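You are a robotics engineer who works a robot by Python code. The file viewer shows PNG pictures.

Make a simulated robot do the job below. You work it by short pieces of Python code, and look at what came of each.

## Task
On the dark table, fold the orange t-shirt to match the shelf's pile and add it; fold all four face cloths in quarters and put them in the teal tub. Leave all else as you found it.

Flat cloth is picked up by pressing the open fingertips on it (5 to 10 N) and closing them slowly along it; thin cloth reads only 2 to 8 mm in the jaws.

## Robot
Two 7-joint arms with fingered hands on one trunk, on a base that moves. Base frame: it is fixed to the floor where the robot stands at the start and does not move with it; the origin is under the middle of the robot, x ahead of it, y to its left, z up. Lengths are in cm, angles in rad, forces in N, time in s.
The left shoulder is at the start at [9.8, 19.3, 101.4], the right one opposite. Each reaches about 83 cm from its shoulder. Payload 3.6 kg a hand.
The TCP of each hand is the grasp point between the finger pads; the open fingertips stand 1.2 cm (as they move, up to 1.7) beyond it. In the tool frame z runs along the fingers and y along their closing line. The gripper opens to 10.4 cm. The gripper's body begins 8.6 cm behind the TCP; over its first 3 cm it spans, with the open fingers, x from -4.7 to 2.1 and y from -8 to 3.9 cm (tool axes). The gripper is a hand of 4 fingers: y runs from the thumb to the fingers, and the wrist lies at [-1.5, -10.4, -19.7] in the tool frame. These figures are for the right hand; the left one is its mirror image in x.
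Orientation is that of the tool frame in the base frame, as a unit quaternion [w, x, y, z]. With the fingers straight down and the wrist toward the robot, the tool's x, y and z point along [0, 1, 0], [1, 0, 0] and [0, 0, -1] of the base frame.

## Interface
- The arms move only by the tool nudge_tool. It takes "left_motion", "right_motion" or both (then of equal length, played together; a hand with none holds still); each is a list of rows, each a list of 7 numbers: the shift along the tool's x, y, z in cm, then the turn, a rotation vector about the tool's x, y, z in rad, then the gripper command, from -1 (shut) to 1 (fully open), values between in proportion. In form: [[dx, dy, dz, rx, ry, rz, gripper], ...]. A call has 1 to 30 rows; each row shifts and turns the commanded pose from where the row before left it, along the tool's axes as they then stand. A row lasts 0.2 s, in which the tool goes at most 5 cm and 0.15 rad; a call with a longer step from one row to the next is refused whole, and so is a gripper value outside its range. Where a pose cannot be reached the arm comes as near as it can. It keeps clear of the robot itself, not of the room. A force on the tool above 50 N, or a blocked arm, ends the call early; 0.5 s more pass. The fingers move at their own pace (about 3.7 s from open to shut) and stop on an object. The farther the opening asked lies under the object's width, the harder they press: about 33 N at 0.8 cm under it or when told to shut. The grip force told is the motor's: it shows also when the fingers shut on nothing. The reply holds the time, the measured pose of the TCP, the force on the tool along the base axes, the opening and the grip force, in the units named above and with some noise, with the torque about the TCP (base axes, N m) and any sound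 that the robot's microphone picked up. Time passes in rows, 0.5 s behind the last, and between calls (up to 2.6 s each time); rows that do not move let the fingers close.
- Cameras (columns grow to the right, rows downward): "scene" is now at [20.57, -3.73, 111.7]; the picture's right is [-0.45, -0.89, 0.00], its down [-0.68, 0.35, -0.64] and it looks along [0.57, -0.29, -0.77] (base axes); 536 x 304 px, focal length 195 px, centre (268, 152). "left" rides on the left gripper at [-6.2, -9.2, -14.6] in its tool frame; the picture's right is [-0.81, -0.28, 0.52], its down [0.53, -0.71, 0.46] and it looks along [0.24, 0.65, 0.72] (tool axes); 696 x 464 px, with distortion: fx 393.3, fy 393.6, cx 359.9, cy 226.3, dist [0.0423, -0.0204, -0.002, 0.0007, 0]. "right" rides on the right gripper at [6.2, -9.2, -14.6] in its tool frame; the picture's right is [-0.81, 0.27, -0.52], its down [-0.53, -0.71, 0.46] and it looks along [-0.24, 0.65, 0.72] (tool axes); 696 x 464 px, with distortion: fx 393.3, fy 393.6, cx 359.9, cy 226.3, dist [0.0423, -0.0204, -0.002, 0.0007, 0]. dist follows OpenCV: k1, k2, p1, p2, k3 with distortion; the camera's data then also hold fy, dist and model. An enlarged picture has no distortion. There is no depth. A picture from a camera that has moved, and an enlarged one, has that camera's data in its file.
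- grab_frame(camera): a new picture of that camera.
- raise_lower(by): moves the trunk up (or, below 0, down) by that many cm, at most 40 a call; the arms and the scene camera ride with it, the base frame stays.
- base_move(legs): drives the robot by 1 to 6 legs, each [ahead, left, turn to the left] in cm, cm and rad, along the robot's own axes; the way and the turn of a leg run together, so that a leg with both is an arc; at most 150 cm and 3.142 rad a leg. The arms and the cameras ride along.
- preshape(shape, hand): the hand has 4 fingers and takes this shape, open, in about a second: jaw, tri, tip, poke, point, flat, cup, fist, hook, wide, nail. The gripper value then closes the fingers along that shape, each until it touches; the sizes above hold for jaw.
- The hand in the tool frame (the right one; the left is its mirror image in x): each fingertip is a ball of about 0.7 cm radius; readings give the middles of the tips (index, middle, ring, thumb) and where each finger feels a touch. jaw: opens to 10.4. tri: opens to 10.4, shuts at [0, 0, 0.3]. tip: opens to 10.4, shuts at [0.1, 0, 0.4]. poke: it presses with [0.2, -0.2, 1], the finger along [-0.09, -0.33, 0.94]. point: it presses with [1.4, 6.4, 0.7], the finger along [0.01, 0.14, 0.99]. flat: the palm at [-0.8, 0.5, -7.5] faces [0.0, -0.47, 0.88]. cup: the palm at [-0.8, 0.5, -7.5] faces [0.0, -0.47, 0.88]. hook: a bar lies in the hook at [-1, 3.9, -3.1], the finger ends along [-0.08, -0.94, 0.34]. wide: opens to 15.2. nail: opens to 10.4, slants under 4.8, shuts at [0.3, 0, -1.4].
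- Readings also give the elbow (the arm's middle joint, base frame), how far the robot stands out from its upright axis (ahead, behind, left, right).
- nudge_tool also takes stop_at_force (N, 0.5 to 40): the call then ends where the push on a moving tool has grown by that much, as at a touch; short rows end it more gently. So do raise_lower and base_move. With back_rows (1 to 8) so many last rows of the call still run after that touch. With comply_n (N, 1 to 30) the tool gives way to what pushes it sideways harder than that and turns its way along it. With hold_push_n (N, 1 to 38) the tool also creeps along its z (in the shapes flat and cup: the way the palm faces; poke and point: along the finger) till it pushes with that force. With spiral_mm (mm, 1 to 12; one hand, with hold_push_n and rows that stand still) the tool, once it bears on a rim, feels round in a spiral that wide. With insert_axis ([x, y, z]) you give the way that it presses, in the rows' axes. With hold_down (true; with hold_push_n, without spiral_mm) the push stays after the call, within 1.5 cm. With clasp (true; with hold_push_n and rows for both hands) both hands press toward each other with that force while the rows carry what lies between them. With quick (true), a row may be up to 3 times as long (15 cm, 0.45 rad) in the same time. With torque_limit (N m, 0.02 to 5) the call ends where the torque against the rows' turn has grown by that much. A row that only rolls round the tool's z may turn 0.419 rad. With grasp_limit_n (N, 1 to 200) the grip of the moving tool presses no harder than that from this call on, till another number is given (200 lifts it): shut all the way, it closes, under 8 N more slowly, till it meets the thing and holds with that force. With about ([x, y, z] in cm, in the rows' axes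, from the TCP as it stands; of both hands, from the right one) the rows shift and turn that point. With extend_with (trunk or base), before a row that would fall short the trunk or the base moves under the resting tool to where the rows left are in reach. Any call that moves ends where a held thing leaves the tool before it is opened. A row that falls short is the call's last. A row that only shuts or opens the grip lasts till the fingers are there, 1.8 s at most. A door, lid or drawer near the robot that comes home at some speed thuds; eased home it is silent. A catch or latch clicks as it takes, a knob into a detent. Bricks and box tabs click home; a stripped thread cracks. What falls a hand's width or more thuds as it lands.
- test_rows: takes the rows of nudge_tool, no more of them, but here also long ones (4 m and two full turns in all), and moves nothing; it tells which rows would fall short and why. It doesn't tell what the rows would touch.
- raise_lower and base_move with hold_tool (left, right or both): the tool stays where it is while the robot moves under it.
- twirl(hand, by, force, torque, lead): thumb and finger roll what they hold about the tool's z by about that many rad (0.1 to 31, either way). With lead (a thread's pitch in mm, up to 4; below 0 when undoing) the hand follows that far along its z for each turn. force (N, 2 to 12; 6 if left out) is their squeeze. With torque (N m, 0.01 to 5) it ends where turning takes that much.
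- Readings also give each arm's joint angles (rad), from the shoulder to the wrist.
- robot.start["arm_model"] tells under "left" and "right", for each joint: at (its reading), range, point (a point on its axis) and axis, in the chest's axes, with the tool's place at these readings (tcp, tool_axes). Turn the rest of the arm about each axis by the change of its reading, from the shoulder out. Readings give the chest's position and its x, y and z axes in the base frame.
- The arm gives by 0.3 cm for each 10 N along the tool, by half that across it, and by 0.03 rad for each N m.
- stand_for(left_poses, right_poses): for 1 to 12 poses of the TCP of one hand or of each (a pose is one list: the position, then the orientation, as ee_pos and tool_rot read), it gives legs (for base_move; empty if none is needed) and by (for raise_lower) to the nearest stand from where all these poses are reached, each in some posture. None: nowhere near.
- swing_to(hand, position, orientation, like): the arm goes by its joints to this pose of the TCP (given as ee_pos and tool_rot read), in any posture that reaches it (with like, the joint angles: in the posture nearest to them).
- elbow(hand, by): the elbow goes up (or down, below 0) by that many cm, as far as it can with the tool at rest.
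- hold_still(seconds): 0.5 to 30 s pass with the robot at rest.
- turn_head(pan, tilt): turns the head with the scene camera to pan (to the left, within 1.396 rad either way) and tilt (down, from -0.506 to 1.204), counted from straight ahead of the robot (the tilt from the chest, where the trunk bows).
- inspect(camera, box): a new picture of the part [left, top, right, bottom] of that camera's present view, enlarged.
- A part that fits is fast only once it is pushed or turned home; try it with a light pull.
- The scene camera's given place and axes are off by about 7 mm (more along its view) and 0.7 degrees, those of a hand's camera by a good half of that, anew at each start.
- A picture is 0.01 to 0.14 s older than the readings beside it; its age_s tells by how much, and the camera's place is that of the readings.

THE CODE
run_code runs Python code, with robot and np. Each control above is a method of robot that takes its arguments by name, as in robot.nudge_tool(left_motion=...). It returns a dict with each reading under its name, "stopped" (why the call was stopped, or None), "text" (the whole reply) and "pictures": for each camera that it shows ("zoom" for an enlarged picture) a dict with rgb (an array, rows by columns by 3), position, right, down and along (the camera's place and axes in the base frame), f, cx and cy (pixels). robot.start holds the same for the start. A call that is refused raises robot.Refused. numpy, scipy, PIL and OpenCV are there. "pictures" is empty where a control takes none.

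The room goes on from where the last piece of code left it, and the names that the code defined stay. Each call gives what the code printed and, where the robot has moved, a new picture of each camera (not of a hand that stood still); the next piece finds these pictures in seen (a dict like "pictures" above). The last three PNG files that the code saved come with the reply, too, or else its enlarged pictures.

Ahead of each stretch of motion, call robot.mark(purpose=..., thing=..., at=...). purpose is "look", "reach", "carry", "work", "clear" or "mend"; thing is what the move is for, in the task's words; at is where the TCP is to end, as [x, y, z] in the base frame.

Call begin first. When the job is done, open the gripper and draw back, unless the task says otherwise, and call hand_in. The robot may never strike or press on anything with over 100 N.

Request:
begin()

```text
The code runs in /workdir/runs/start0.
t: 0.0
left_ee_pos: [57.92, 5.25, 88.96]
left_tool_rot: [0.0, 0.707, 0.707, 0.0]
left_contact_force: [0.0, 0.0, 0.0]
left_ft_torque: [0.0, 0.0, 0.0]
left_width: 10.37
left_grip_force: 0.1
left_shape: jaw
left_fingertips: [[-0.6, 5.76, 0.27], [1.15, 5.9, 0.4], [2.85, 6.02, 0.02], [-0.01, -5.83, 0.14]]
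left_joint angles: [2.087, 0.517, -1.171, 1.871, 0.925, -1.71, 1.169]
left_elbow: [38.2, 32.3, 98.8]
right_ee_pos: [48.38, -33.76, 97.21]
right_tool_rot: [-0.001, 0.707, 0.707, -0.001]
right_contact_force: [0.0, 0.0, 0.0]
right_ft_torque: [0.0, 0.0, 0.0]
right_width: 10.37
right_grip_force: 0.0
right_shape: jaw
right_fingertips: [[0.59, 5.8, 0.28], [-1.11, 5.96, 0.47], [-2.83, 5.94, -0.03], [-0.07, -5.86, 0.16]]
right_joint angles: [0.682, 1.944, 0.264, 2.061, 1.679, -1.1, 0.625]
right_elbow: [12.2, -48.0, 113.6]
trunk travel left (down, up): [-24.2, 29.5]
robot x, y, heading: [0.12, -0.2, -0.002]
stands out: [66.0, 29.0, 39.0, 56.0]
chest position: [8.2, -0.0, 102.62]
chest axes: [[0.7966, 0.0, -0.6045], [0.0, 1.0, 0.0], [0.6045, 0.0, 0.7966]]
head pan, tilt: [-0.471, 0.874]
at 0 s; pictures: scene, right, left
```

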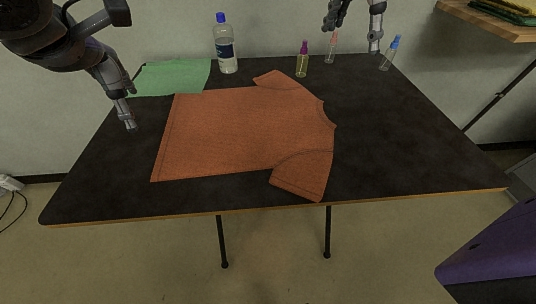

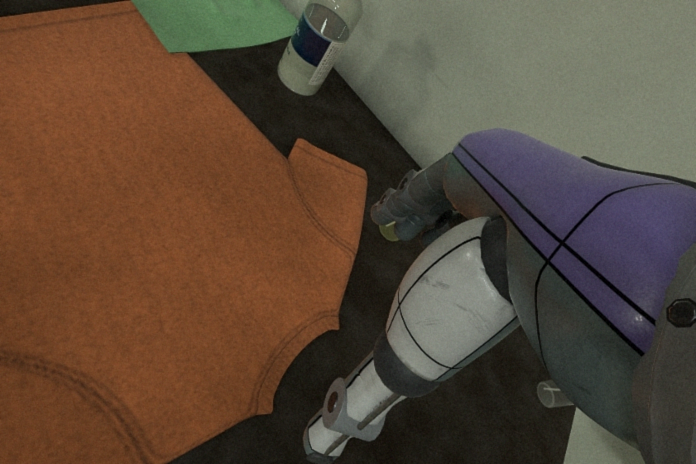

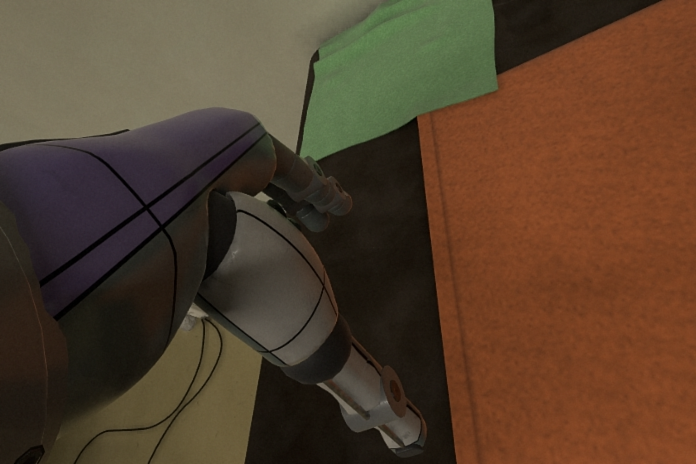

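```python
import numpy as np, json
from PIL import Image
s=robot.start
print(s.keys())
for k,v in s.items():
    if k not in ('pictures','text'): print(k, v)
for c,p in s['pictures'].items():
    print(c,{k:v for k,v in p.items() if k!='rgb'})
r=robot.inspect(camera='scene',box=[100,0,420,220])
print({k:v for k,v in r['pictures']['zoom'].items() if k!='rgb'}, r['pictures']['zoom']['rgb'].shape)
```

```text
dict_keys(['stopped', 'text', 't', 'left_ee_pos', 'left_tool_rot', 'left_contact_force', 'left_ft_torque', 'left_width', 'left_grip_force', 'left_shape', 'left_fingertips', 'left_joint angles', 'left_elbow', 'right_ee_pos', 'right_tool_rot', 'right_contact_force', 'right_ft_torque', 'right_width', 'right_grip_force', 'right_shape', 'right_fingertips', 'right_joint angles', 'right_elbow', 'trunk travel left (down, up)', 'robot x, y, heading', 'stands out', 'chest position', 'chest axes', 'head pan, tilt', 'pictures', 'arm_model'])
stopped None
t 0.0
left_ee_pos [57.92, 5.25, 88.96]
left_tool_rot [0.0, 0.707, 0.707, 0.0]
left_contact_force [0.0, 0.0, 0.0]
left_ft_torque [0.0, 0.0, 0.0]
left_width 10.37
left_grip_force 0.1
left_shape jaw
left_fingertips [[-0.6, 5.76, 0.27], [1.15, 5.9, 0.4], [2.85, 6.02, 0.02], [-0.01, -5.83, 0.14]]
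left_joint angles [2.087, 0.517, -1.171, 1.871, 0.925, -1.71, 1.169]
left_elbow [38.2, 32.3, 98.8]
right_ee_pos [48.38, -33.76, 97.21]
right_tool_rot [-0.001, 0.707, 0.707, -0.001]
right_contact_force [0.0, 0.0, 0.0]
right_ft_torque [0.0, 0.0, 0.0]
right_width 10.37
right_grip_force 0.0
right_shape jaw
right_fingertips [[0.59, 5.8, 0.28], [-1.11, 5.96, 0.47], [-2.83, 5.94, -0.03], [-0.07, -5.86, 0.16]]
right_joint angles [0.682, 1.944, 0.264, 2.061, 1.679, -1.1, 0.625]
right_elbow [12.2, -48.0, 113.6]
trunk travel left (down, up) [-24.2, 29.5]
robot x, y, heading [0.12, -0.2, -0.002]
stands out [66.0, 29.0, 39.0, 56.0]
chest position [8.2, -0.0, 102.62]
chest axes [[0.7966, 0.0, -0.6045], [0.0, 1.0, 0.0], [0.6045, 0.0, 0.7966]]
head pan, tilt [-0.471, 0.874]
arm_model {'left': {'at': [2.08811, 0.51592, -1.17181, 1.87029, 0.92537, -1.71077, 1.1685], 'range': [[-1.15192, 2.96706], [-0.40143, 2.56563], [-2.56563, 2.56563], [0.03491, 2.51327], [-2.86234, 2.86234], [-2.00713, 2.00713], [-3.00197, 3.00197]], 'point': [[2.0, 12.46, 0.0], [2.0, 19.26, 0.0], [9.08, 23.88, 4.03], [26.18, 32.31, 15.06], [28.19, 24.6, 20.53], [27.62, 6.75, 28.57], [32.91, 6.75, 27.07]], 'axis': [[0.0, -1.0, 0.0], [-0.4946, 0.0, 0.8691], [-0.756, -0.4933, -0.4302], [0.6223, -0.3379, -0.7061], [0.0291, 0.9114, -0.4105], [-0.2505, -0.3909, -0.8857], [-0.9623, 0.0003, 0.2721]], 'slides': [False, False, False, False, False, False, False], 'tcp': [47.87, 5.25, 19.17], 'tool_axes': [[0.0004, 1.0, 0.0006], [0.7964, -0.0007, 0.6048], [0.6048, 0.0002, -0.7964]]}, 'right': {'at': [0.68312, 1.94395, 0.26285, 2.06071, 1.67988, -1.09886, 0.62535], 'range': [[-1.15192, 2.96706], [-0.40143, 2.56563], [-2.56563, 2.56563], [0.03491, 2.51327], [-2.86234, 2.86234], [-2.00713, 2.00713], [-3.00197, 3.00197]], 'point': [[2.0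, -12.46, 0.0], [2.0, -19.26, 0.0], [-0.15, -27.98, 2.65], [-3.44, -48.04, 11.15], [2.63, -45.5, 18.23], [15.05, -35.28, 29.4], [20.34, -35.27, 27.89]], 'axis': [[0.0, -1.0, 0.0], [-0.7756, 0.0, -0.6313], [-0.2302, -0.9312, 0.2827], [-0.7692, 0.352, 0.5333], [0.6343, 0.5217, 0.5705], [0.1606, -0.8108, 0.5629], [0.9619, 0.0008, -0.2733]], 'slides': [False, False, False, False, False, False, False], 'tcp': [35.28, -33.76, 19.98], 'tool_axes': [[-0.0008, 1.0, 0.0003], [0.7972, 0.0004, 0.6037], [0.6037, 0.0007, -0.7972]]}}
scene {'position': array([ 20.57,  -3.73, 111.7 ]), 'right': array([-0.4546, -0.8907,  0.    ]), 'down': array([-0.6836,  0.3489, -0.6411]), 'along': array([ 0.571 , -0.2915, -0.7675]), 'f': 195.0, 'cx': 268.0, 'cy': 152.0, 'age_s': 0.1}
right {'position': array([ 39.13, -27.54, 111.92]), 'right': array([ 0.2744, -0.8109,  0.5168]), 'down': array([-0.7134, -0.532 , -0.4562]), 'along': array([ 0.6449, -0.2435, -0.7245]), 'f': 393.3, 'cx': 359.9, 'cy': 226.3, 'fy': 393.6, 'dist': array([ 0.0423, -0.0204, -0.002 ,  0.0007,  0.    ]), 'model': 'radial', 'age_s': 0.071}
left {'position': array([ 48.73,  -0.93, 103.51]), 'right': array([-0.2757, -0.8097, -0.5181]), 'down': array([-0.7116,  0.5343, -0.4562]), 'along': array([ 0.6462,  0.2429, -0.7235]), 'f': 393.3, 'cx': 359.9, 'cy': 226.3, 'fy': 393.6, 'dist': array([ 0.0423, -0.0204, -0.002 ,  0.0007,  0.    ]), 'model': 'radial', 'age_s': 0.091}
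{'position': array([ 20.57,  -3.73, 111.7 ]), 'right': array([-0.4546, -0.8907,  0.    ]), 'down': array([-0.6836,  0.3489, -0.6411]), 'along': array([ 0.571 , -0.2915, -0.7675]), 'f': 269.4, 'cx': 279.1, 'cy': 210.0, 'age_s': 0.1} (304, 536, 3)
at 0 s; pictures: 002_zoom.png
```

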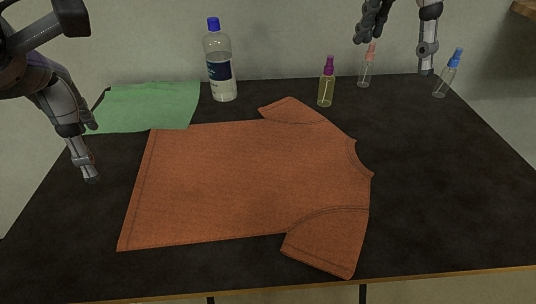

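```python
import cv2, pickle
P={}
def save(p,name,scale=1):
    im=Image.fromarray(np.asarray(p['rgb']).astype(np.uint8))
    if scale!=1: im=im.resize((int(im.width*scale),int(im.height*scale)),Image.LANCZOS)
    im.save(name)
P['s0']=robot.start['pictures']['scene'];P['l0']=robot.start['pictures']['left'];P['r0']=robot.start['pictures']['right']
robot.mark(purpose='look',thing="shelf's pile",at=[48.4,-33.8,97.2])
r=robot.turn_head(pan=-1.2,tilt=0.35)
print(r['text'])
P['s1']=robot.grab_frame(camera='scene')['pictures']['scene']
save(P['s1'],'s1.png',2)
```

```text
t: 1.5
left_ee_pos: [57.92, 5.25, 88.96]
left_tool_rot: [0.0, 0.707, 0.707, 0.0]
left_contact_force: [0.0, -0.2, 0.1]
left_ft_torque: [0.02, 0.01, 0.01]
left_width: 10.37
left_grip_force: 0.0
left_shape: jaw
left_fingertips: [[-0.6, 5.76, 0.27], [1.15, 5.9, 0.4], [2.85, 6.02, 0.02], [-0.01, -5.83, 0.14]]
left_joint angles: [2.087, 0.517, -1.171, 1.871, 0.925, -1.71, 1.169]
left_elbow: [38.2, 32.3, 98.8]
right_ee_pos: [48.38, -33.76, 97.21]
right_tool_rot: [-0.001, 0.707, 0.707, -0.001]
right_contact_force: [0.0, 0.0, 0.1]
right_ft_torque: [-0.01, 0.01, 0.0]
right_width: 10.37
right_grip_force: 0.0
right_shape: jaw
right_fingertips: [[0.59, 5.8, 0.28], [-1.11, 5.96, 0.47], [-2.83, 5.94, -0.03], [-0.07, -5.86, 0.16]]
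right_joint angles: [0.682, 1.944, 0.264, 2.061, 1.679, -1.1, 0.625]
right_elbow: [12.2, -48.0, 113.6]
trunk travel left (down, up): [-24.2, 29.5]
robot x, y, heading: [0.12, -0.2, -0.002]
stands out: [66.0, 29.0, 39.0, 56.0]
chest position: [8.2, -0.0, 102.62]
chest axes: [[0.7966, 0.0, -0.6045], [0.0, 1.0, 0.0], [0.6045, 0.0, 0.7966]]
head pan, tilt: [-1.199, 0.351]
at 1 s; pictures: scene, s1.png
```

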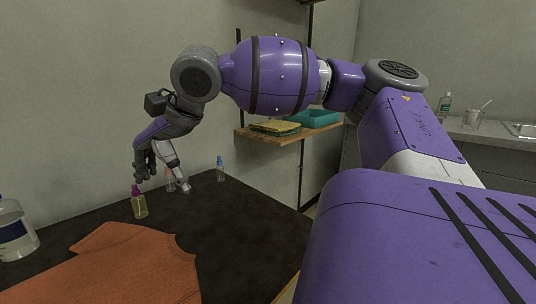

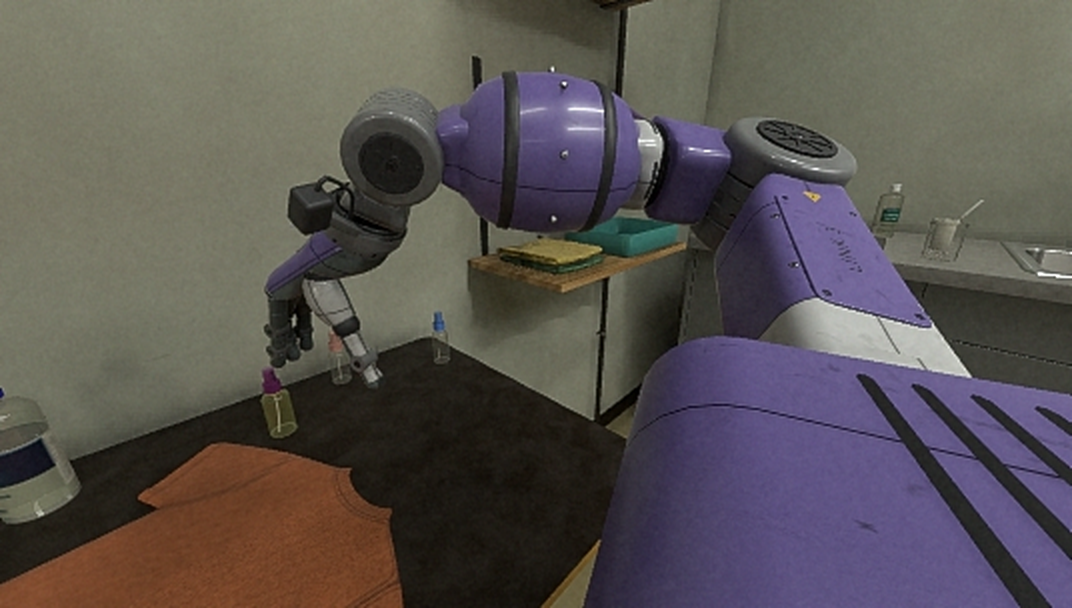

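```python
z=robot.inspect(camera='scene',box=[225,90,355,160])['pictures']['zoom'];P['z1']=z;save(z,'z1.png',2)
z=robot.inspect(camera='scene',box=[240,110,310,150])['pictures']['zoom'];P['z2']=z;save(z,'z2.png',2)
print({k:v for k,v in P['s1'].items() if k!='rgb'})
```

```text
{'position': array([ 16.91,  -9.39, 116.6 ]), 'right': array([-0.9317, -0.3632,  0.    ]), 'down': array([-0.125 ,  0.3206, -0.9389]), 'along': array([ 0.341 , -0.8748, -0.3441]), 'f': 195.0, 'cx': 268.0, 'cy': 152.0, 'age_s': 0.09}
at 1 s; pictures: z1.png, z2.png
```

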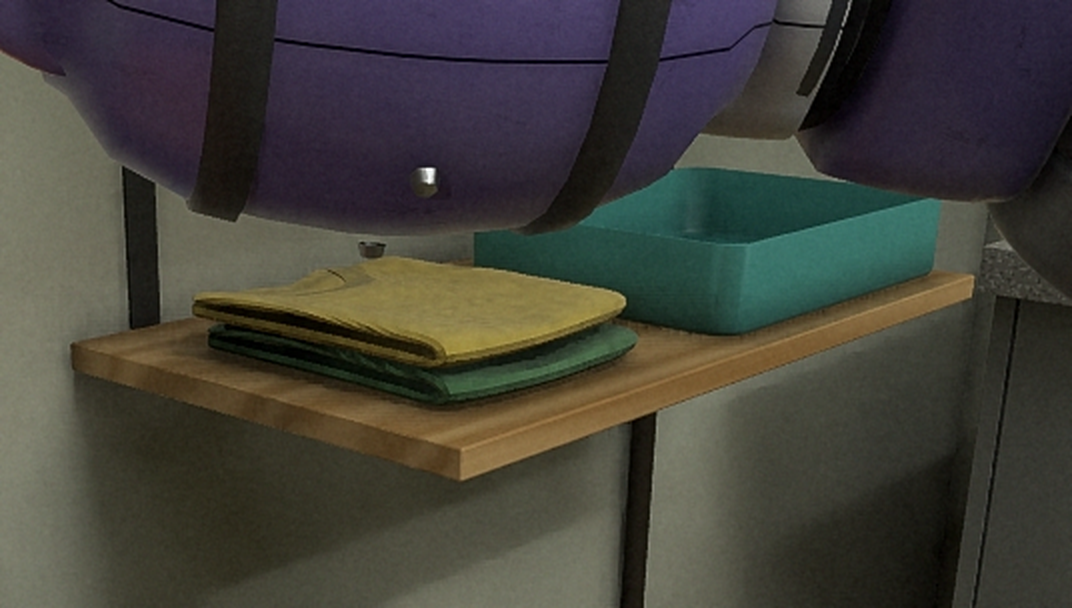

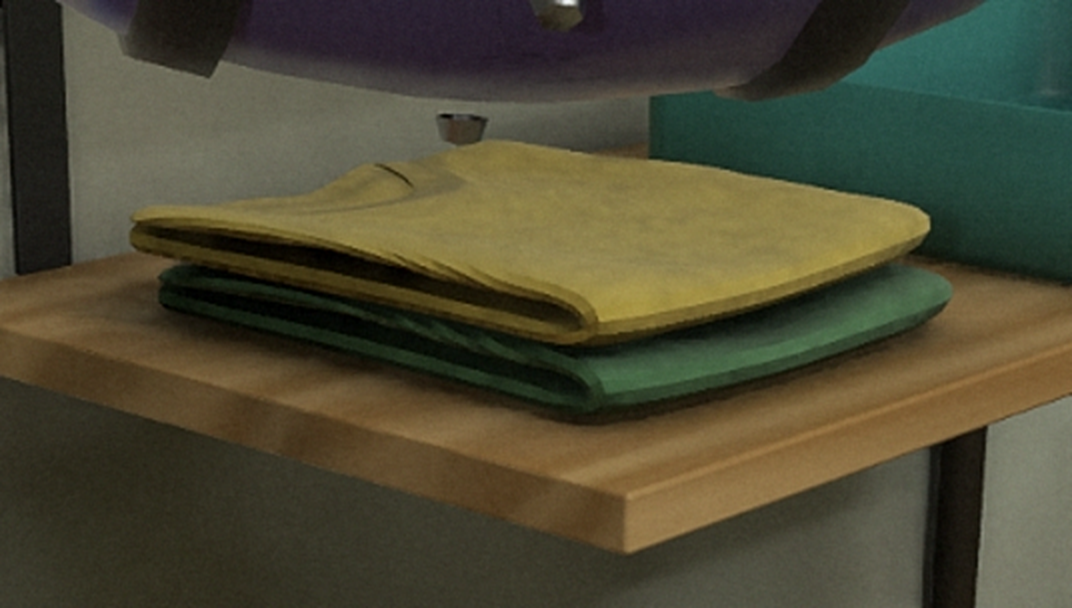

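```python
robot.mark(purpose='look',thing="face cloths",at=[57.9,5.3,89])
r=robot.turn_head(pan=0.25,tilt=0.6)
P['s2']=robot.grab_frame(camera='scene')['pictures']['scene']
save(P['s2'],'s2.png',2)
print({k:v for k,v in P['s2'].items() if k!='rgb'})
```

```text
{'position': array([ 22.48,   2.35, 114.17]), 'right': array([ 0.2462, -0.9692,  0.    ]), 'down': array([-0.5462, -0.1388, -0.8261]), 'along': array([ 0.8007,  0.2034, -0.5635]), 'f': 195.0, 'cx': 268.0, 'cy': 152.0, 'age_s': 0.094}
at 3 s; pictures: scene, s2.png
```

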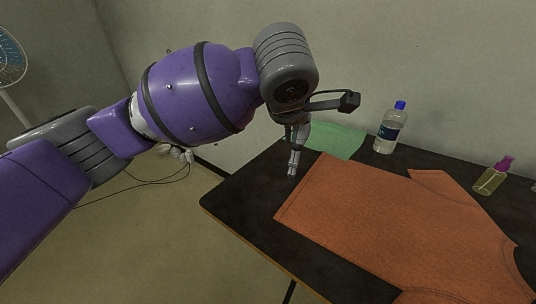

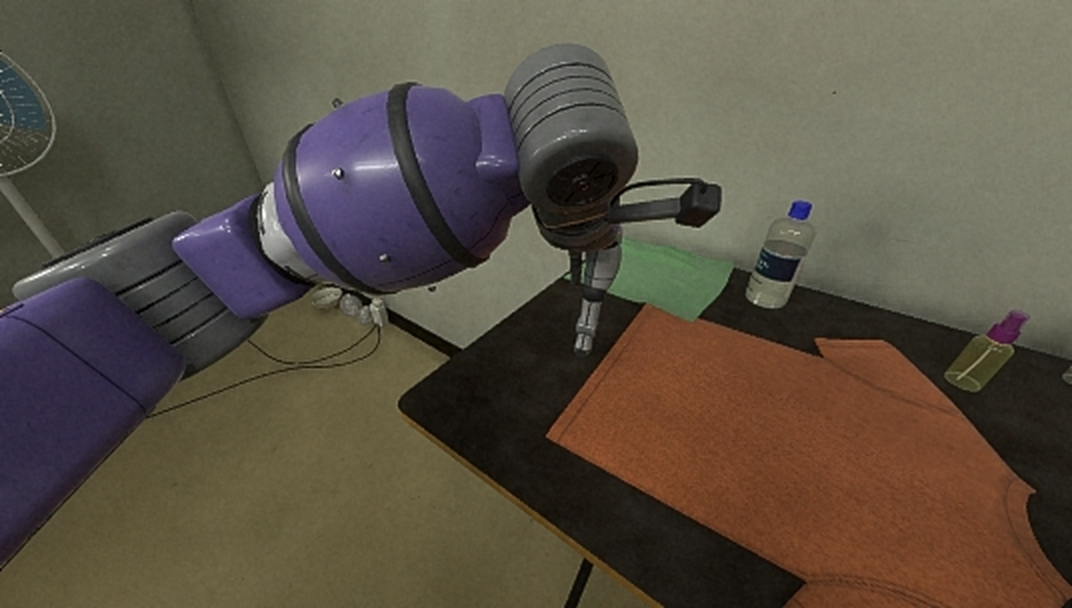

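```python
z=robot.inspect(camera='left',box=[280,0,520,180])['pictures']['zoom'];P['z3']=z;save(z,'z3.png',1.5)
z=robot.inspect(camera='scene',box=[270,100,410,180])['pictures']['zoom'];P['z4']=z;save(z,'z4.png',2)
z=robot.inspect(camera='right',box=[100,0,380,140])['pictures']['zoom'];P['z5']=z;save(z,'z5.png',1.5)
```

```text
at 3 s; pictures: z3.png, z4.png, z5.png
```

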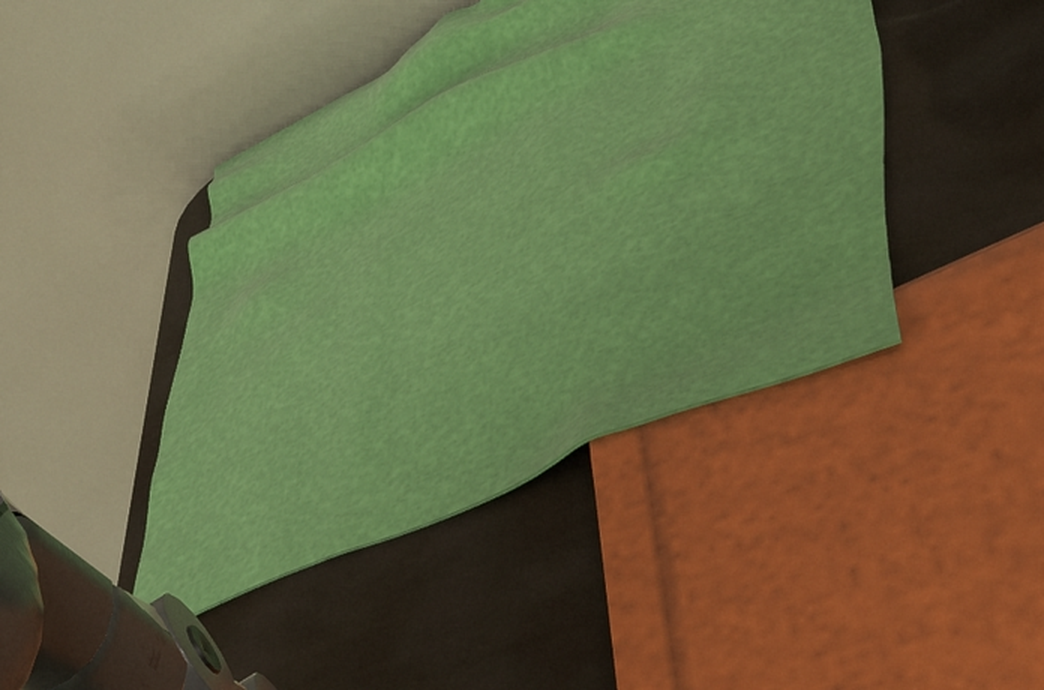

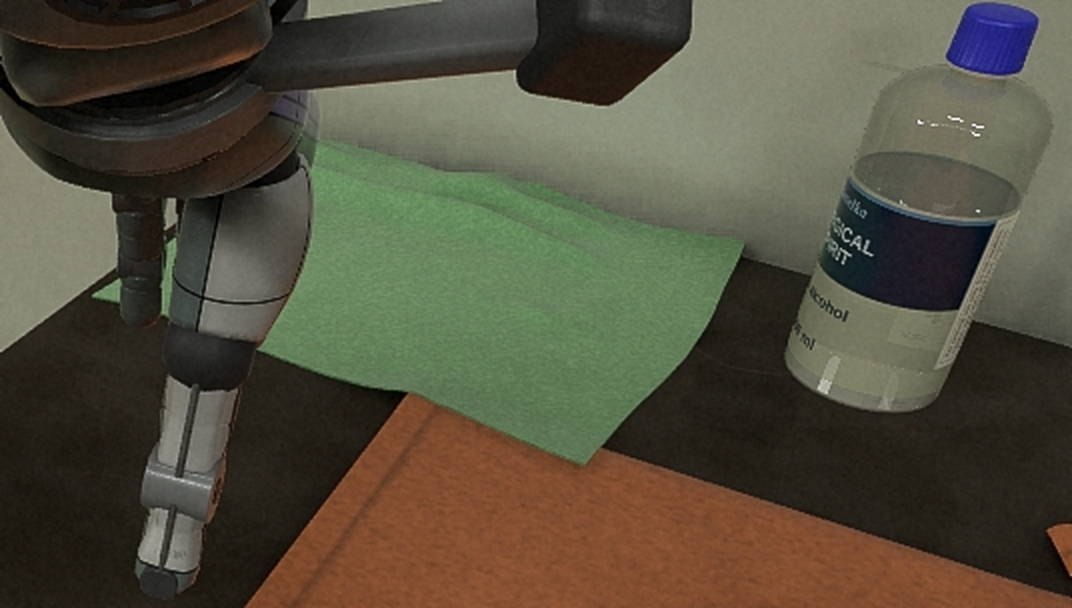

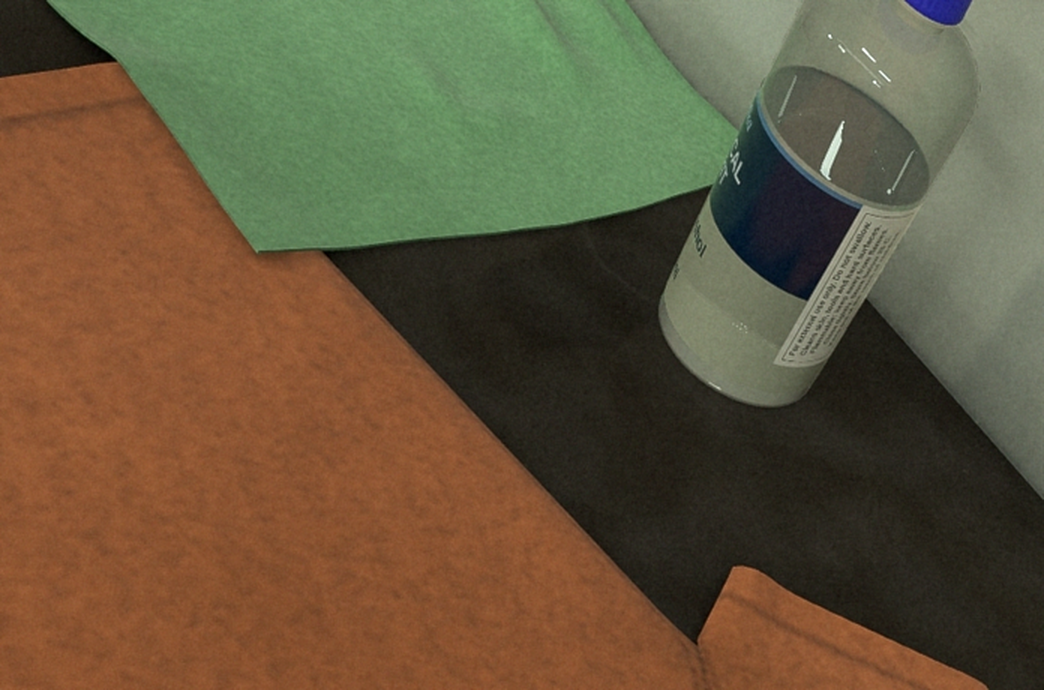

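```python
from scipy.spatial.transform import Rotation as Rot
def ray(p,u,v):
    if p.get('dist') is not None and np.any(np.asarray(p['dist'])!=0):
        K=np.array([[p['f'],0,p['cx']],[0,p.get('fy',p['f']),p['cy']],[0,0,1.]])
        x,y=cv2.undistortPoints(np.array([[[u,v]]],float),K,np.asarray(p['dist'],float))[0,0]
    else:
        x=(u-p['cx'])/p['f'];y=(v-p['cy'])/p.get('fy',p['f'])
    d=np.asarray(p['right'])*x+np.asarray(p['down'])*y+np.asarray(p['along'])
    return np.asarray(p['position'],float),d/np.linalg.norm(d)
def onz(p,u,v,z):
    o,d=ray(p,u,v);return o+d*(z-o[2])/d[2]
def tri(*obs):
    A=np.zeros((3,3));b=np.zeros(3);R=[]
    for p,u,v in obs:
        o,d=ray(p,u,v);M=np.eye(3)-np.outer(d,d);A+=M;b+=M@o;R.append((o,M))
    X=np.linalg.solve(A,b)
    return X.round(2),[round(float(np.linalg.norm(M@(X-o))),2) for o,M in R]
def proj(p,X):
    X=np.asarray(X,float);D=X-np.asarray(p['position'])
    zc=D@np.asarray(p['along']);x=D@np.asarray(p['right'])/zc;y=D@np.asarray(p['down'])/zc
    bad=zc<=1
    if p.get('dist') is not None:
        k1,k2,p1,p2,k3=p['dist'];r2=x*x+y*y;g=1+k1*r2+k2*r2*r2+k3*r2**3
        bad=bad|(r2>2.2)
        x,y=x*g+2*p1*x*y+p2*(r2+2*x*x),y*g+p1*(r2+2*y*y)+2*p2*x*y
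    u=x*p['f']+p['cx'];v=y*p.get('fy',p['f'])+p['cy']
    return np.where(bad,-1e4,u),np.where(bad,-1e4,v)
def top(p,z,xr,yr,s=8,name=None,grid=10,gain=1.3,marks=None):
    # picture: up=+x, left=+y
    xs=np.arange(xr[1],xr[0],-1/s);ys=np.arange(yr[1],yr[0],-1/s)
    Y,X=np.meshgrid(ys,xs);W=np.stack([X,Y,np.full_like(X,z)],-1)
    u,v=proj(p,W)
    im=cv2.remap(np.asarray(p['rgb']).astype(np.uint8),u.astype(np.float32),v.astype(np.float32),cv2.INTER_CUBIC)
    im=np.clip(im.astype(float)*gain,0,255).astype(np.uint8)
    if grid:
        ov=im.copy()
        for x in np.arange(np.ceil(xr[0]/grid)*grid,xr[1],grid):
            r=int(round((xr[1]-x)*s));cv2.line(ov,(0,r),(im.shape[1],r),(255,255,255),1);cv2.putText(im,'%d'%x,(2,r-2),0,0.45,(255,255,0),1);cv2.putText(ov,'%d'%x,(2,r-2),0,0.45,(255,255,0),1)
        for y in np.arange(np.ceil(yr[0]/grid)*grid,yr[1],grid):
            c=int(round((yr[1]-y)*s));cv2.line(ov,(c,0),(c,im.shape[0]),(255,255,255),1);cv2.putText(im,'%d'%y,(c+2,12),0,0.45,(0,255,255),1);cv2.putText(ov,'%d'%y,(c+2,12),0,0.45,(0,255,255),1)
        im=cv2.addWeighted(im,0.72,ov,0.28,0)
    for m in (marks or []):
        cv2.drawMarker(im,(int(round((yr[1]-m[1])*s)),int(round((xr[1]-m[0])*s))),(255,0,255),cv2.MARKER_CROSS,12,1)
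    if name: Image.fromarray(im).save(name)
    return im
print('green corner',tri((P['z3'],901/1.5,343/1.5),(P['z4'],586/2,465/2),(P['z5'],257/1.5,251/1.5)))
print('hem/green',tri((P['z3'],590/1.5,441/1.5),(P['z4'],409/2,393/2),(P['z5'],115/1.5,62/1.5)))
print('side/green',tri((P['z3'],894/1.5,288/1.5),(P['z4'],602/2,447/2),(P['z5'],327/1.5,251/1.5)))
print('sleeve',tri((P['r0'],298,138),(P['s0'],252,79),(P['s2'],814/2,338/2)))
print('neck1',tri((P['r0'],339,329),(P['s0'],323,101),(P['s2'],1035/2,492/2)))
print('neck2',tri((P['r0'],272,413),(P['s0'],336,126),(P['s1'],391/2,509/2)))
```

```text
green corner (array([78.43, -9.68, 75.39]), [0.44, 0.43, 0.29])
hem/green (array([82.28, -2.28, 75.28]), [0.41, 0.37, 0.43])
side/green (array([ 81.01, -10.69,  74.73]), [0.42, 0.42, 0.25])
sleeve (array([ 77.84, -27.25,  76.4 ]), [0.26, 0.42, 0.17])
neck1 (array([ 57.15, -41.54,  75.97]), [0.3, 0.39, 0.68])
neck2 (array([ 47.83, -38.38,  74.89]), [0.19, 0.32, 0.49])
at 3 s; pictures: none, as the robot has not moved
```

```python
top(P['s0'],75,(10,110),(-85,35),8,'t0.png')
top(P['s2'],75,(10,110),(-85,35),8,'t1.png')
top(P['r0'],75,(10,110),(-85,35),8,'t2.png')
```

```text
at 3 s; pictures: t0.png, t1.png, t2.png
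```

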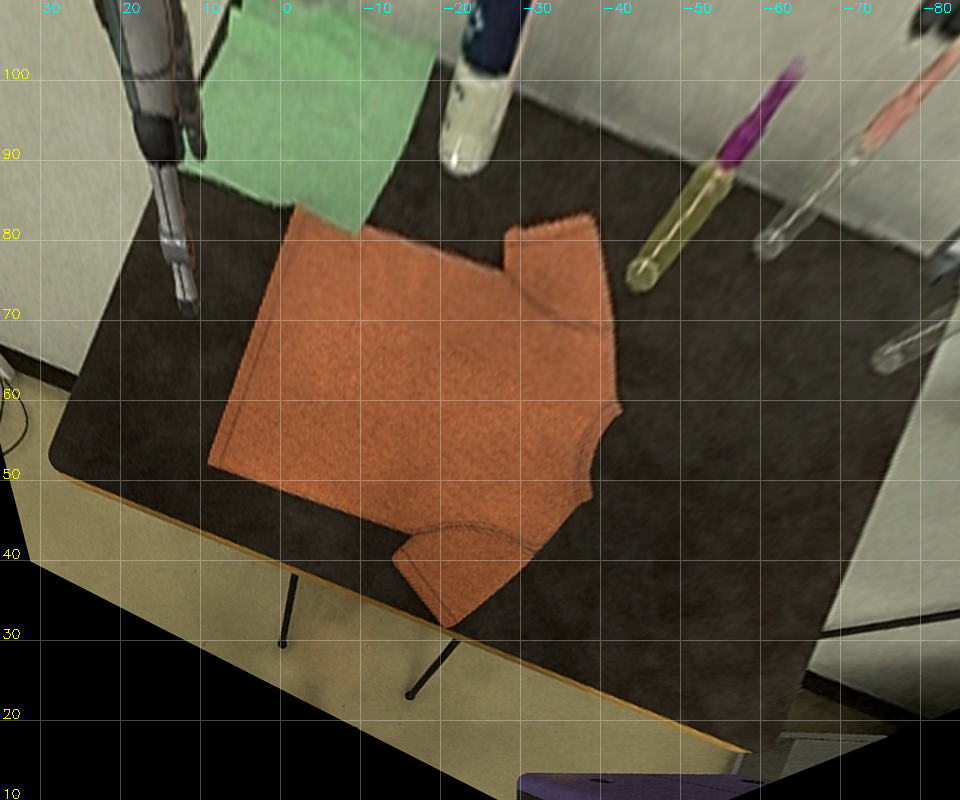

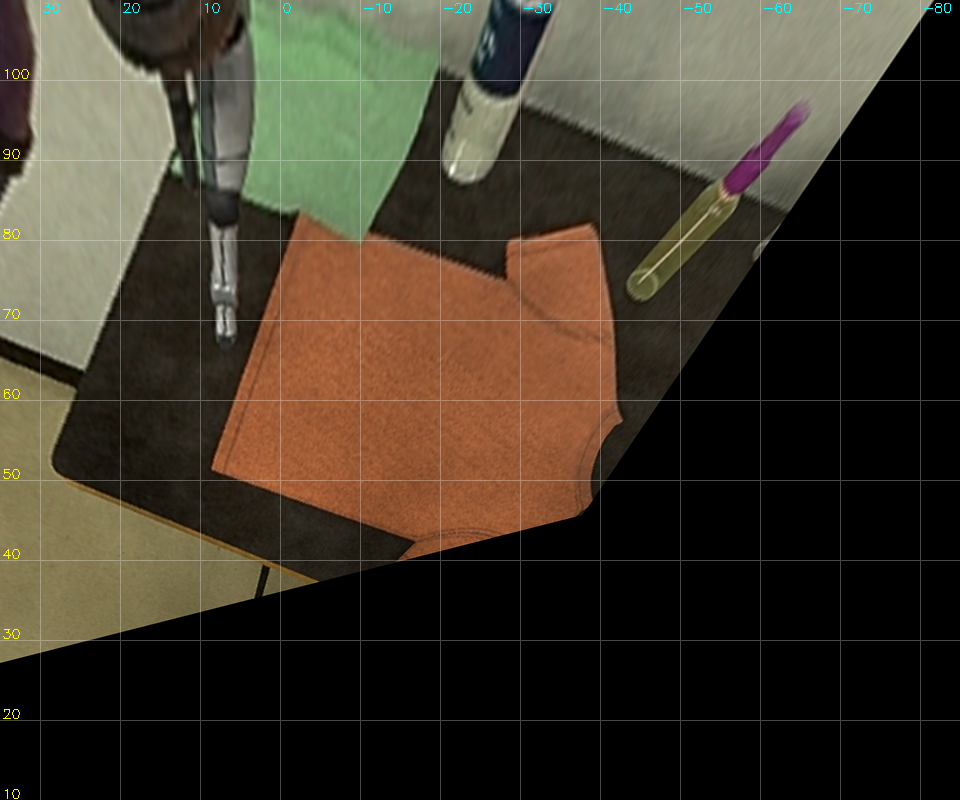

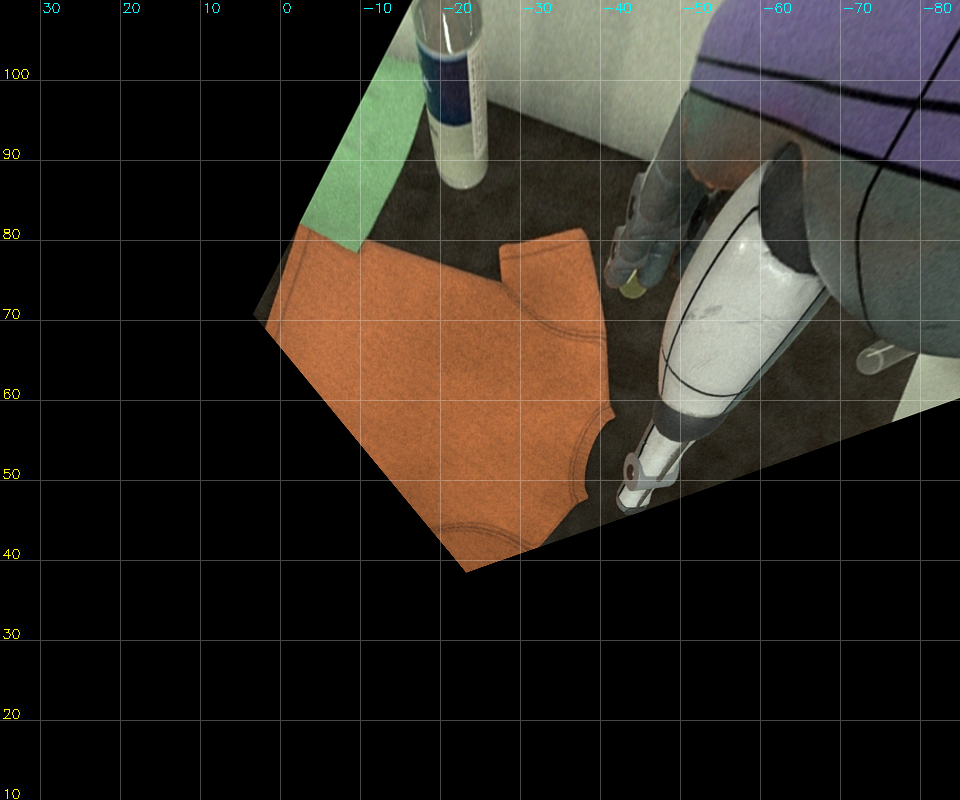

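```python
def brief(r):
    out=[]
    if r.get('stopped'): out.append('STOPPED: %s'%r['stopped'])
    for h in ('left','right'):
        if h+'_ee_pos' in r:
            out.append('%s pos %s rot %s F %s w %s g %s'%(h,r[h+'_ee_pos'],r[h+'_tool_rot'],r[h+'_contact_force'],r[h+'_width'],r[h+'_grip_force']))
    out.append('t %s base %s trunk %s chest %s'%(r.get('t'),r.get('robot x, y, heading'),r.get('trunk travel left (down, up)'),r.get('chest position')))
    known=('t:','left_','right_','trunk travel','robot x','stands out','chest','head pan')
    for l in r['text'].split('\n'):
        if l.strip() and (not l.startswith(known) or 'touch' in l or 'feel' in l): out.append('  >> '+l)
    print('\n'.join(out))
robot.mark(purpose='look',thing="shelf's pile and teal tub",at=[48.4,-33.8,122])
r=robot.raise_lower(by=25);brief(r)
r=robot.turn_head(pan=-1.15,tilt=0.55);print(r['text'])
P['s3']=robot.grab_frame(camera='scene')['pictures']['scene']
save(P['s3'],'s3.png',2)
```

```text
left pos [57.94, 5.21, 113.76] rot [0.001, 0.708, 0.706, -0.002] F [0.3, -0.1, -0.3] w 10.37 g 0.2
right pos [48.44, -33.73, 122.09] rot [-0.001, 0.706, 0.708, -0.001] F [-0.1, 0.0, 0.5] w 10.37 g 0.1
t 7.1 base [0.12, -0.2, -0.002] trunk [-49.2, 4.5] chest [1.92, -0.01, 127.31]
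t: 9.0
left_ee_pos: [57.94, 5.24, 113.91]
left_tool_rot: [0.001, 0.708, 0.706, -0.001]
left_contact_force: [-0.1, 0.1, -0.2]
left_ft_torque: [-0.02, -0.02, 0.0]
left_width: 10.37
left_grip_force: 0.0
left_shape: jaw
left_fingertips: [[-0.6, 5.76, 0.27], [1.15, 5.9, 0.4], [2.85, 6.02, 0.02], [-0.01, -5.83, 0.14]]
left_joint angles: [1.536, 0.321, -0.86, 1.606, 0.653, -1.763, 0.84]
left_elbow: [33.1, 27.0, 118.7]
right_ee_pos: [48.39, -33.75, 122.16]
right_tool_rot: [-0.001, 0.706, 0.708, -0.001]
right_contact_force: [0.1, -0.2, -0.1]
right_ft_torque: [0.03, 0.01, 0.02]
right_width: 10.37
right_grip_force: 0.0
right_shape: jaw
right_fingertips: [[0.59, 5.8, 0.28], [-1.11, 5.96, 0.47], [-2.83, 5.94, -0.03], [-0.07, -5.86, 0.16]]
right_joint angles: [0.035, 2.115, 0.384, 1.857, 1.77, -0.927, 0.562]
right_elbow: [10.9, -45.4, 142.6]
trunk travel left (down, up): [-49.2, 4.5]
robot x, y, heading: [0.12, -0.2, -0.002]
stands out: [66.0, 26.0, 34.0, 53.0]
chest position: [1.91, -0.0, 127.31]
chest axes: [[0.9563, 0.0, -0.2923], [0.0, 1.0, 0.0], [0.2923, 0.0, 0.9563]]
head pan, tilt: [-1.15, 0.552]
at 9 s; pictures: scene, right, left, s3.png
```

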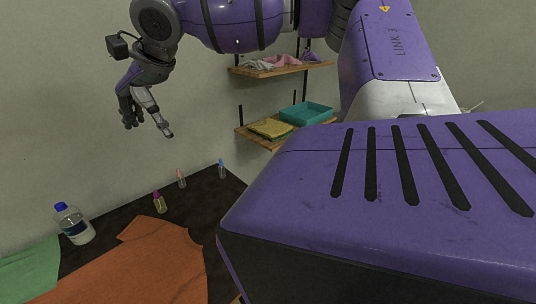

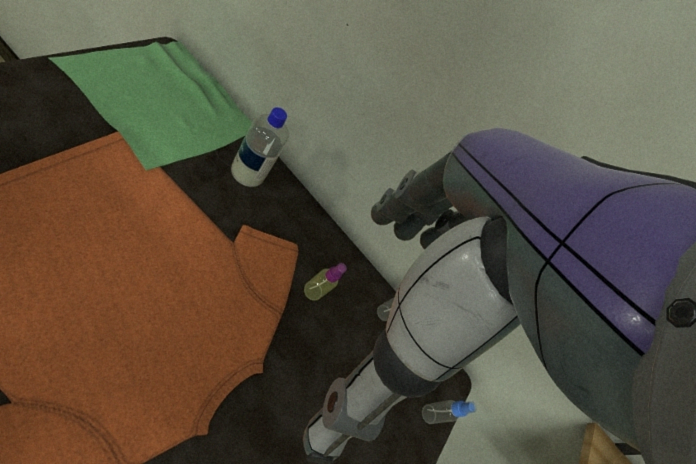

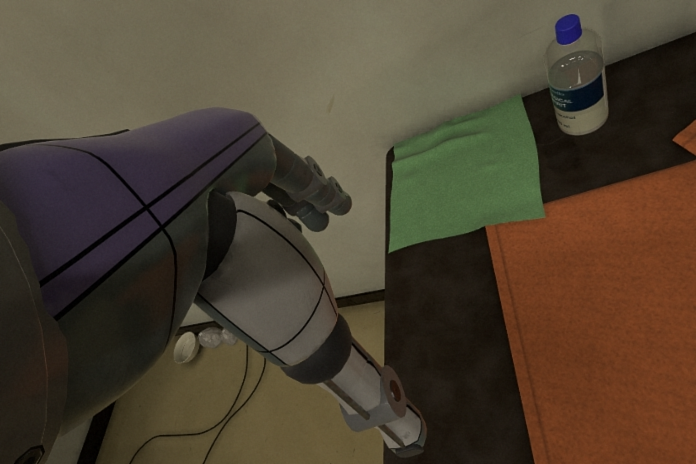

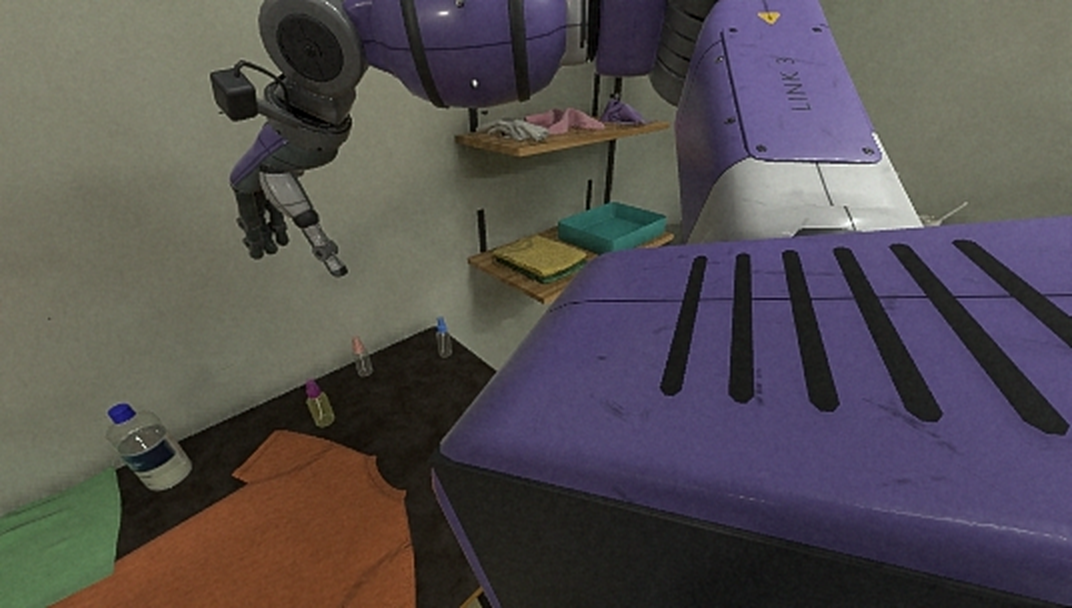

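```python
P['l1']=seen['left'];P['r1']=seen['right']
z=robot.inspect(camera='scene',box=[222,30,342,98])['pictures']['zoom'];P['z6']=z;save(z,'z6.png',2)
z=robot.inspect(camera='scene',box=[228,92,342,156])['pictures']['zoom'];P['z7']=z;save(z,'z7.png',2)
z=robot.inspect(camera='scene',box=[238,110,308,150])['pictures']['zoom'];P['z8']=z;save(z,'z8.png',2)
```

```text
at 9 s; pictures: z6.png, z7.png, z8.png
```

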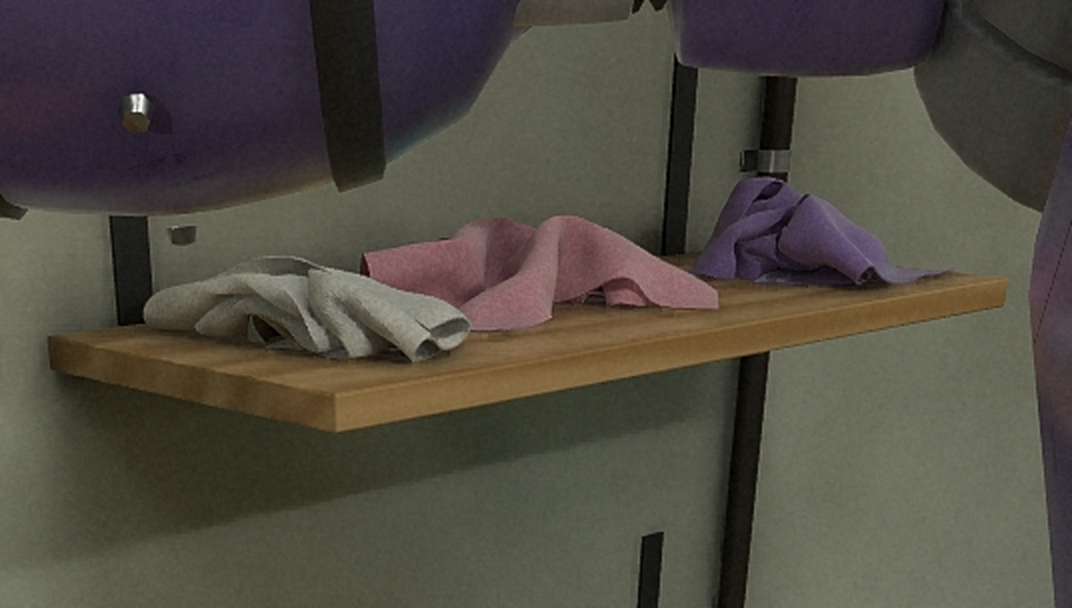

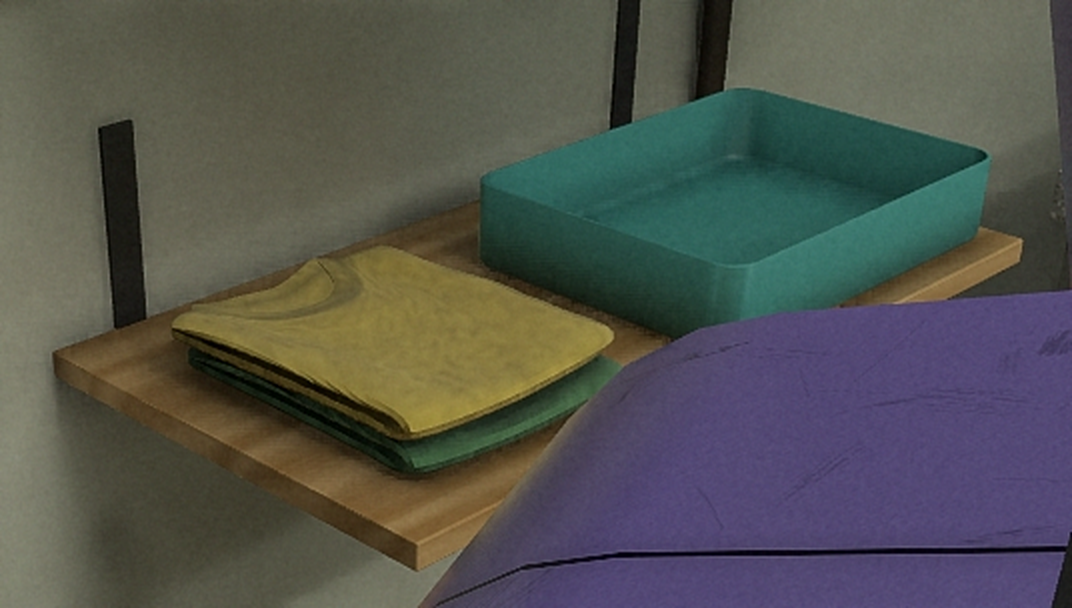

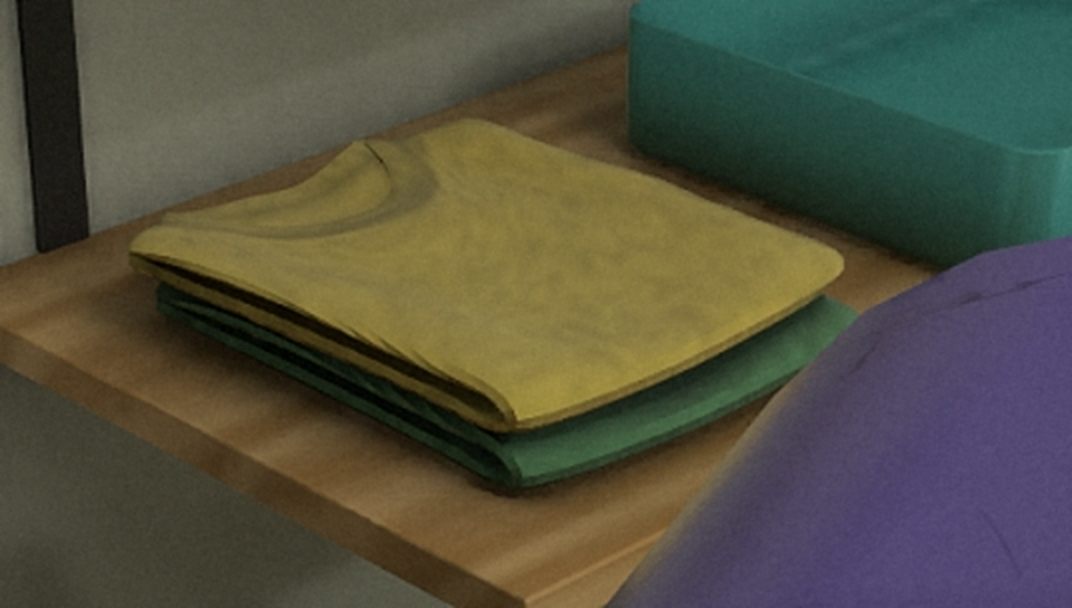

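```python
def T(n,a,b): 
    X,e=tri((P[a[0]],a[1]/2,a[2]/2),(P[b[0]],b[1]/2,b[2]/2));print(n,X,e);return X
a=T('shelf front-left top',('z1',462,450),('z7',417,543))
b=T('shelf back-left top',('z1',72,343),('z7',53,353))
c=T('shelf front-right top',('z1',973,276),('z7',1022,238))
p1=T('pile FL',('z2',597,325),('z8',518,420))
p2=T('pile FR',('z2',930,215),('z8',843,262))
p3=T('pile BL',('z2',131,218),('z8',130,248))
p4=T('pile BR',('z2',490,141),('z8',470,119))
p5=T('neck R',('z2',378,162),('z8',363,141))
T('tub FL rim',('z1',735,243),('z7',730,266))
T('tub BL rim',('z1',474,231),('z7',481,180))
T('tub BR rim',('z1',700,168),('z7',738,89))
T('tub FR rim',('z1',940,200),('z7',990,156))
print(np.linalg.norm(p1-p2),np.linalg.norm(p1-p3),np.linalg.norm(p3-p4),np.linalg.norm(p2-p4))
print(c-a,b-a)
# table corners etc
print('green near-left',tri((P['l1'],389,252),(P['r1'],49,57)))
print('green near-right',tri((P['l1'],546,218),(P['r1'],145,170),(P['z3'],901/1.5,343/1.5),(P['z5'],257/1.5,251/1.5)))
print('green far-right',tri((P['l1'],522,96),(P['z4'],745/2,241/2)))
print('green far-left',tri((P['l1'],394,147),(P['r1'],176,42),(P['z3'],214/1.5,168/1.5)))
print('neck1',tri((P['r0'],339,329),(P['r1'],263,372)),'neck2',tri((P['r0'],272,413),(P['r1'],207,434)))
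print('sleeve',tri((P['r0'],298,138),(P['r1'],243,225),(P['l1'],672,139)))
top(P['r1'],75,(30,115),(-85,35),8,'t0.png')
top(P['l1'],75,(30,115),(-85,35),8,'t1.png')
```

```text
shelf front-left top [ 40.16 -84.03  92.17] [0.01, 0.01]
shelf back-left top [ 69.52 -95.36  92.57] [0.03, 0.03]
shelf front-right top [  17.23 -140.55   92.26] [0.07, 0.07]
pile FL [ 42.85 -89.45  95.5 ] [0.04, 0.04]
pile FR [  36.33 -104.08   96.35] [0.01, 0.01]
pile BL [ 60.73 -95.08  96.14] [0.07, 0.07]
pile BR [  54.26 -111.33   96.29] [0.01, 0.01]
neck R [  57.64 -108.58   95.79] [0.05, 0.05]
tub FL rim [  31.27 -110.84   98.85] [0.15, 0.15]
tub BL rim [  53.22 -126.93   95.69] [0.24, 0.24]
tub BR rim [  39.56 -145.23   98.83] [0.29, 0.29]
tub FR rim [  20.34 -140.29   97.91] [0.12, 0.12]
16.0396321653584 18.756356255946937 17.49130927060636 19.340398134474896
[-22.93 -56.52   0.09] [ 29.36 -11.33   0.4 ]
green near-left (array([89.27, 14.18, 72.91]), [0.11, 0.11])
green near-right (array([78.71, -9.47, 74.79]), [0.14, 0.26, 0.37, 0.06])
green far-right (array([ 99.04, -18.71,  76.98]), [0.47, 0.47])
green far-left (array([108.94,   3.8 ,  75.2 ]), [0.27, 0.56, 0.37])
neck1 (array([ 58.56, -42.39,  73.82]), [0.02, 0.02]) neck2 (array([ 48.14, -38.94,  73.66]), [0.02, 0.02])
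sleeve (array([ 79.48, -27.49,  74.53]), [0.11, 0.18, 0.09])
at 9 s; pictures: t0.png, t1.png
```

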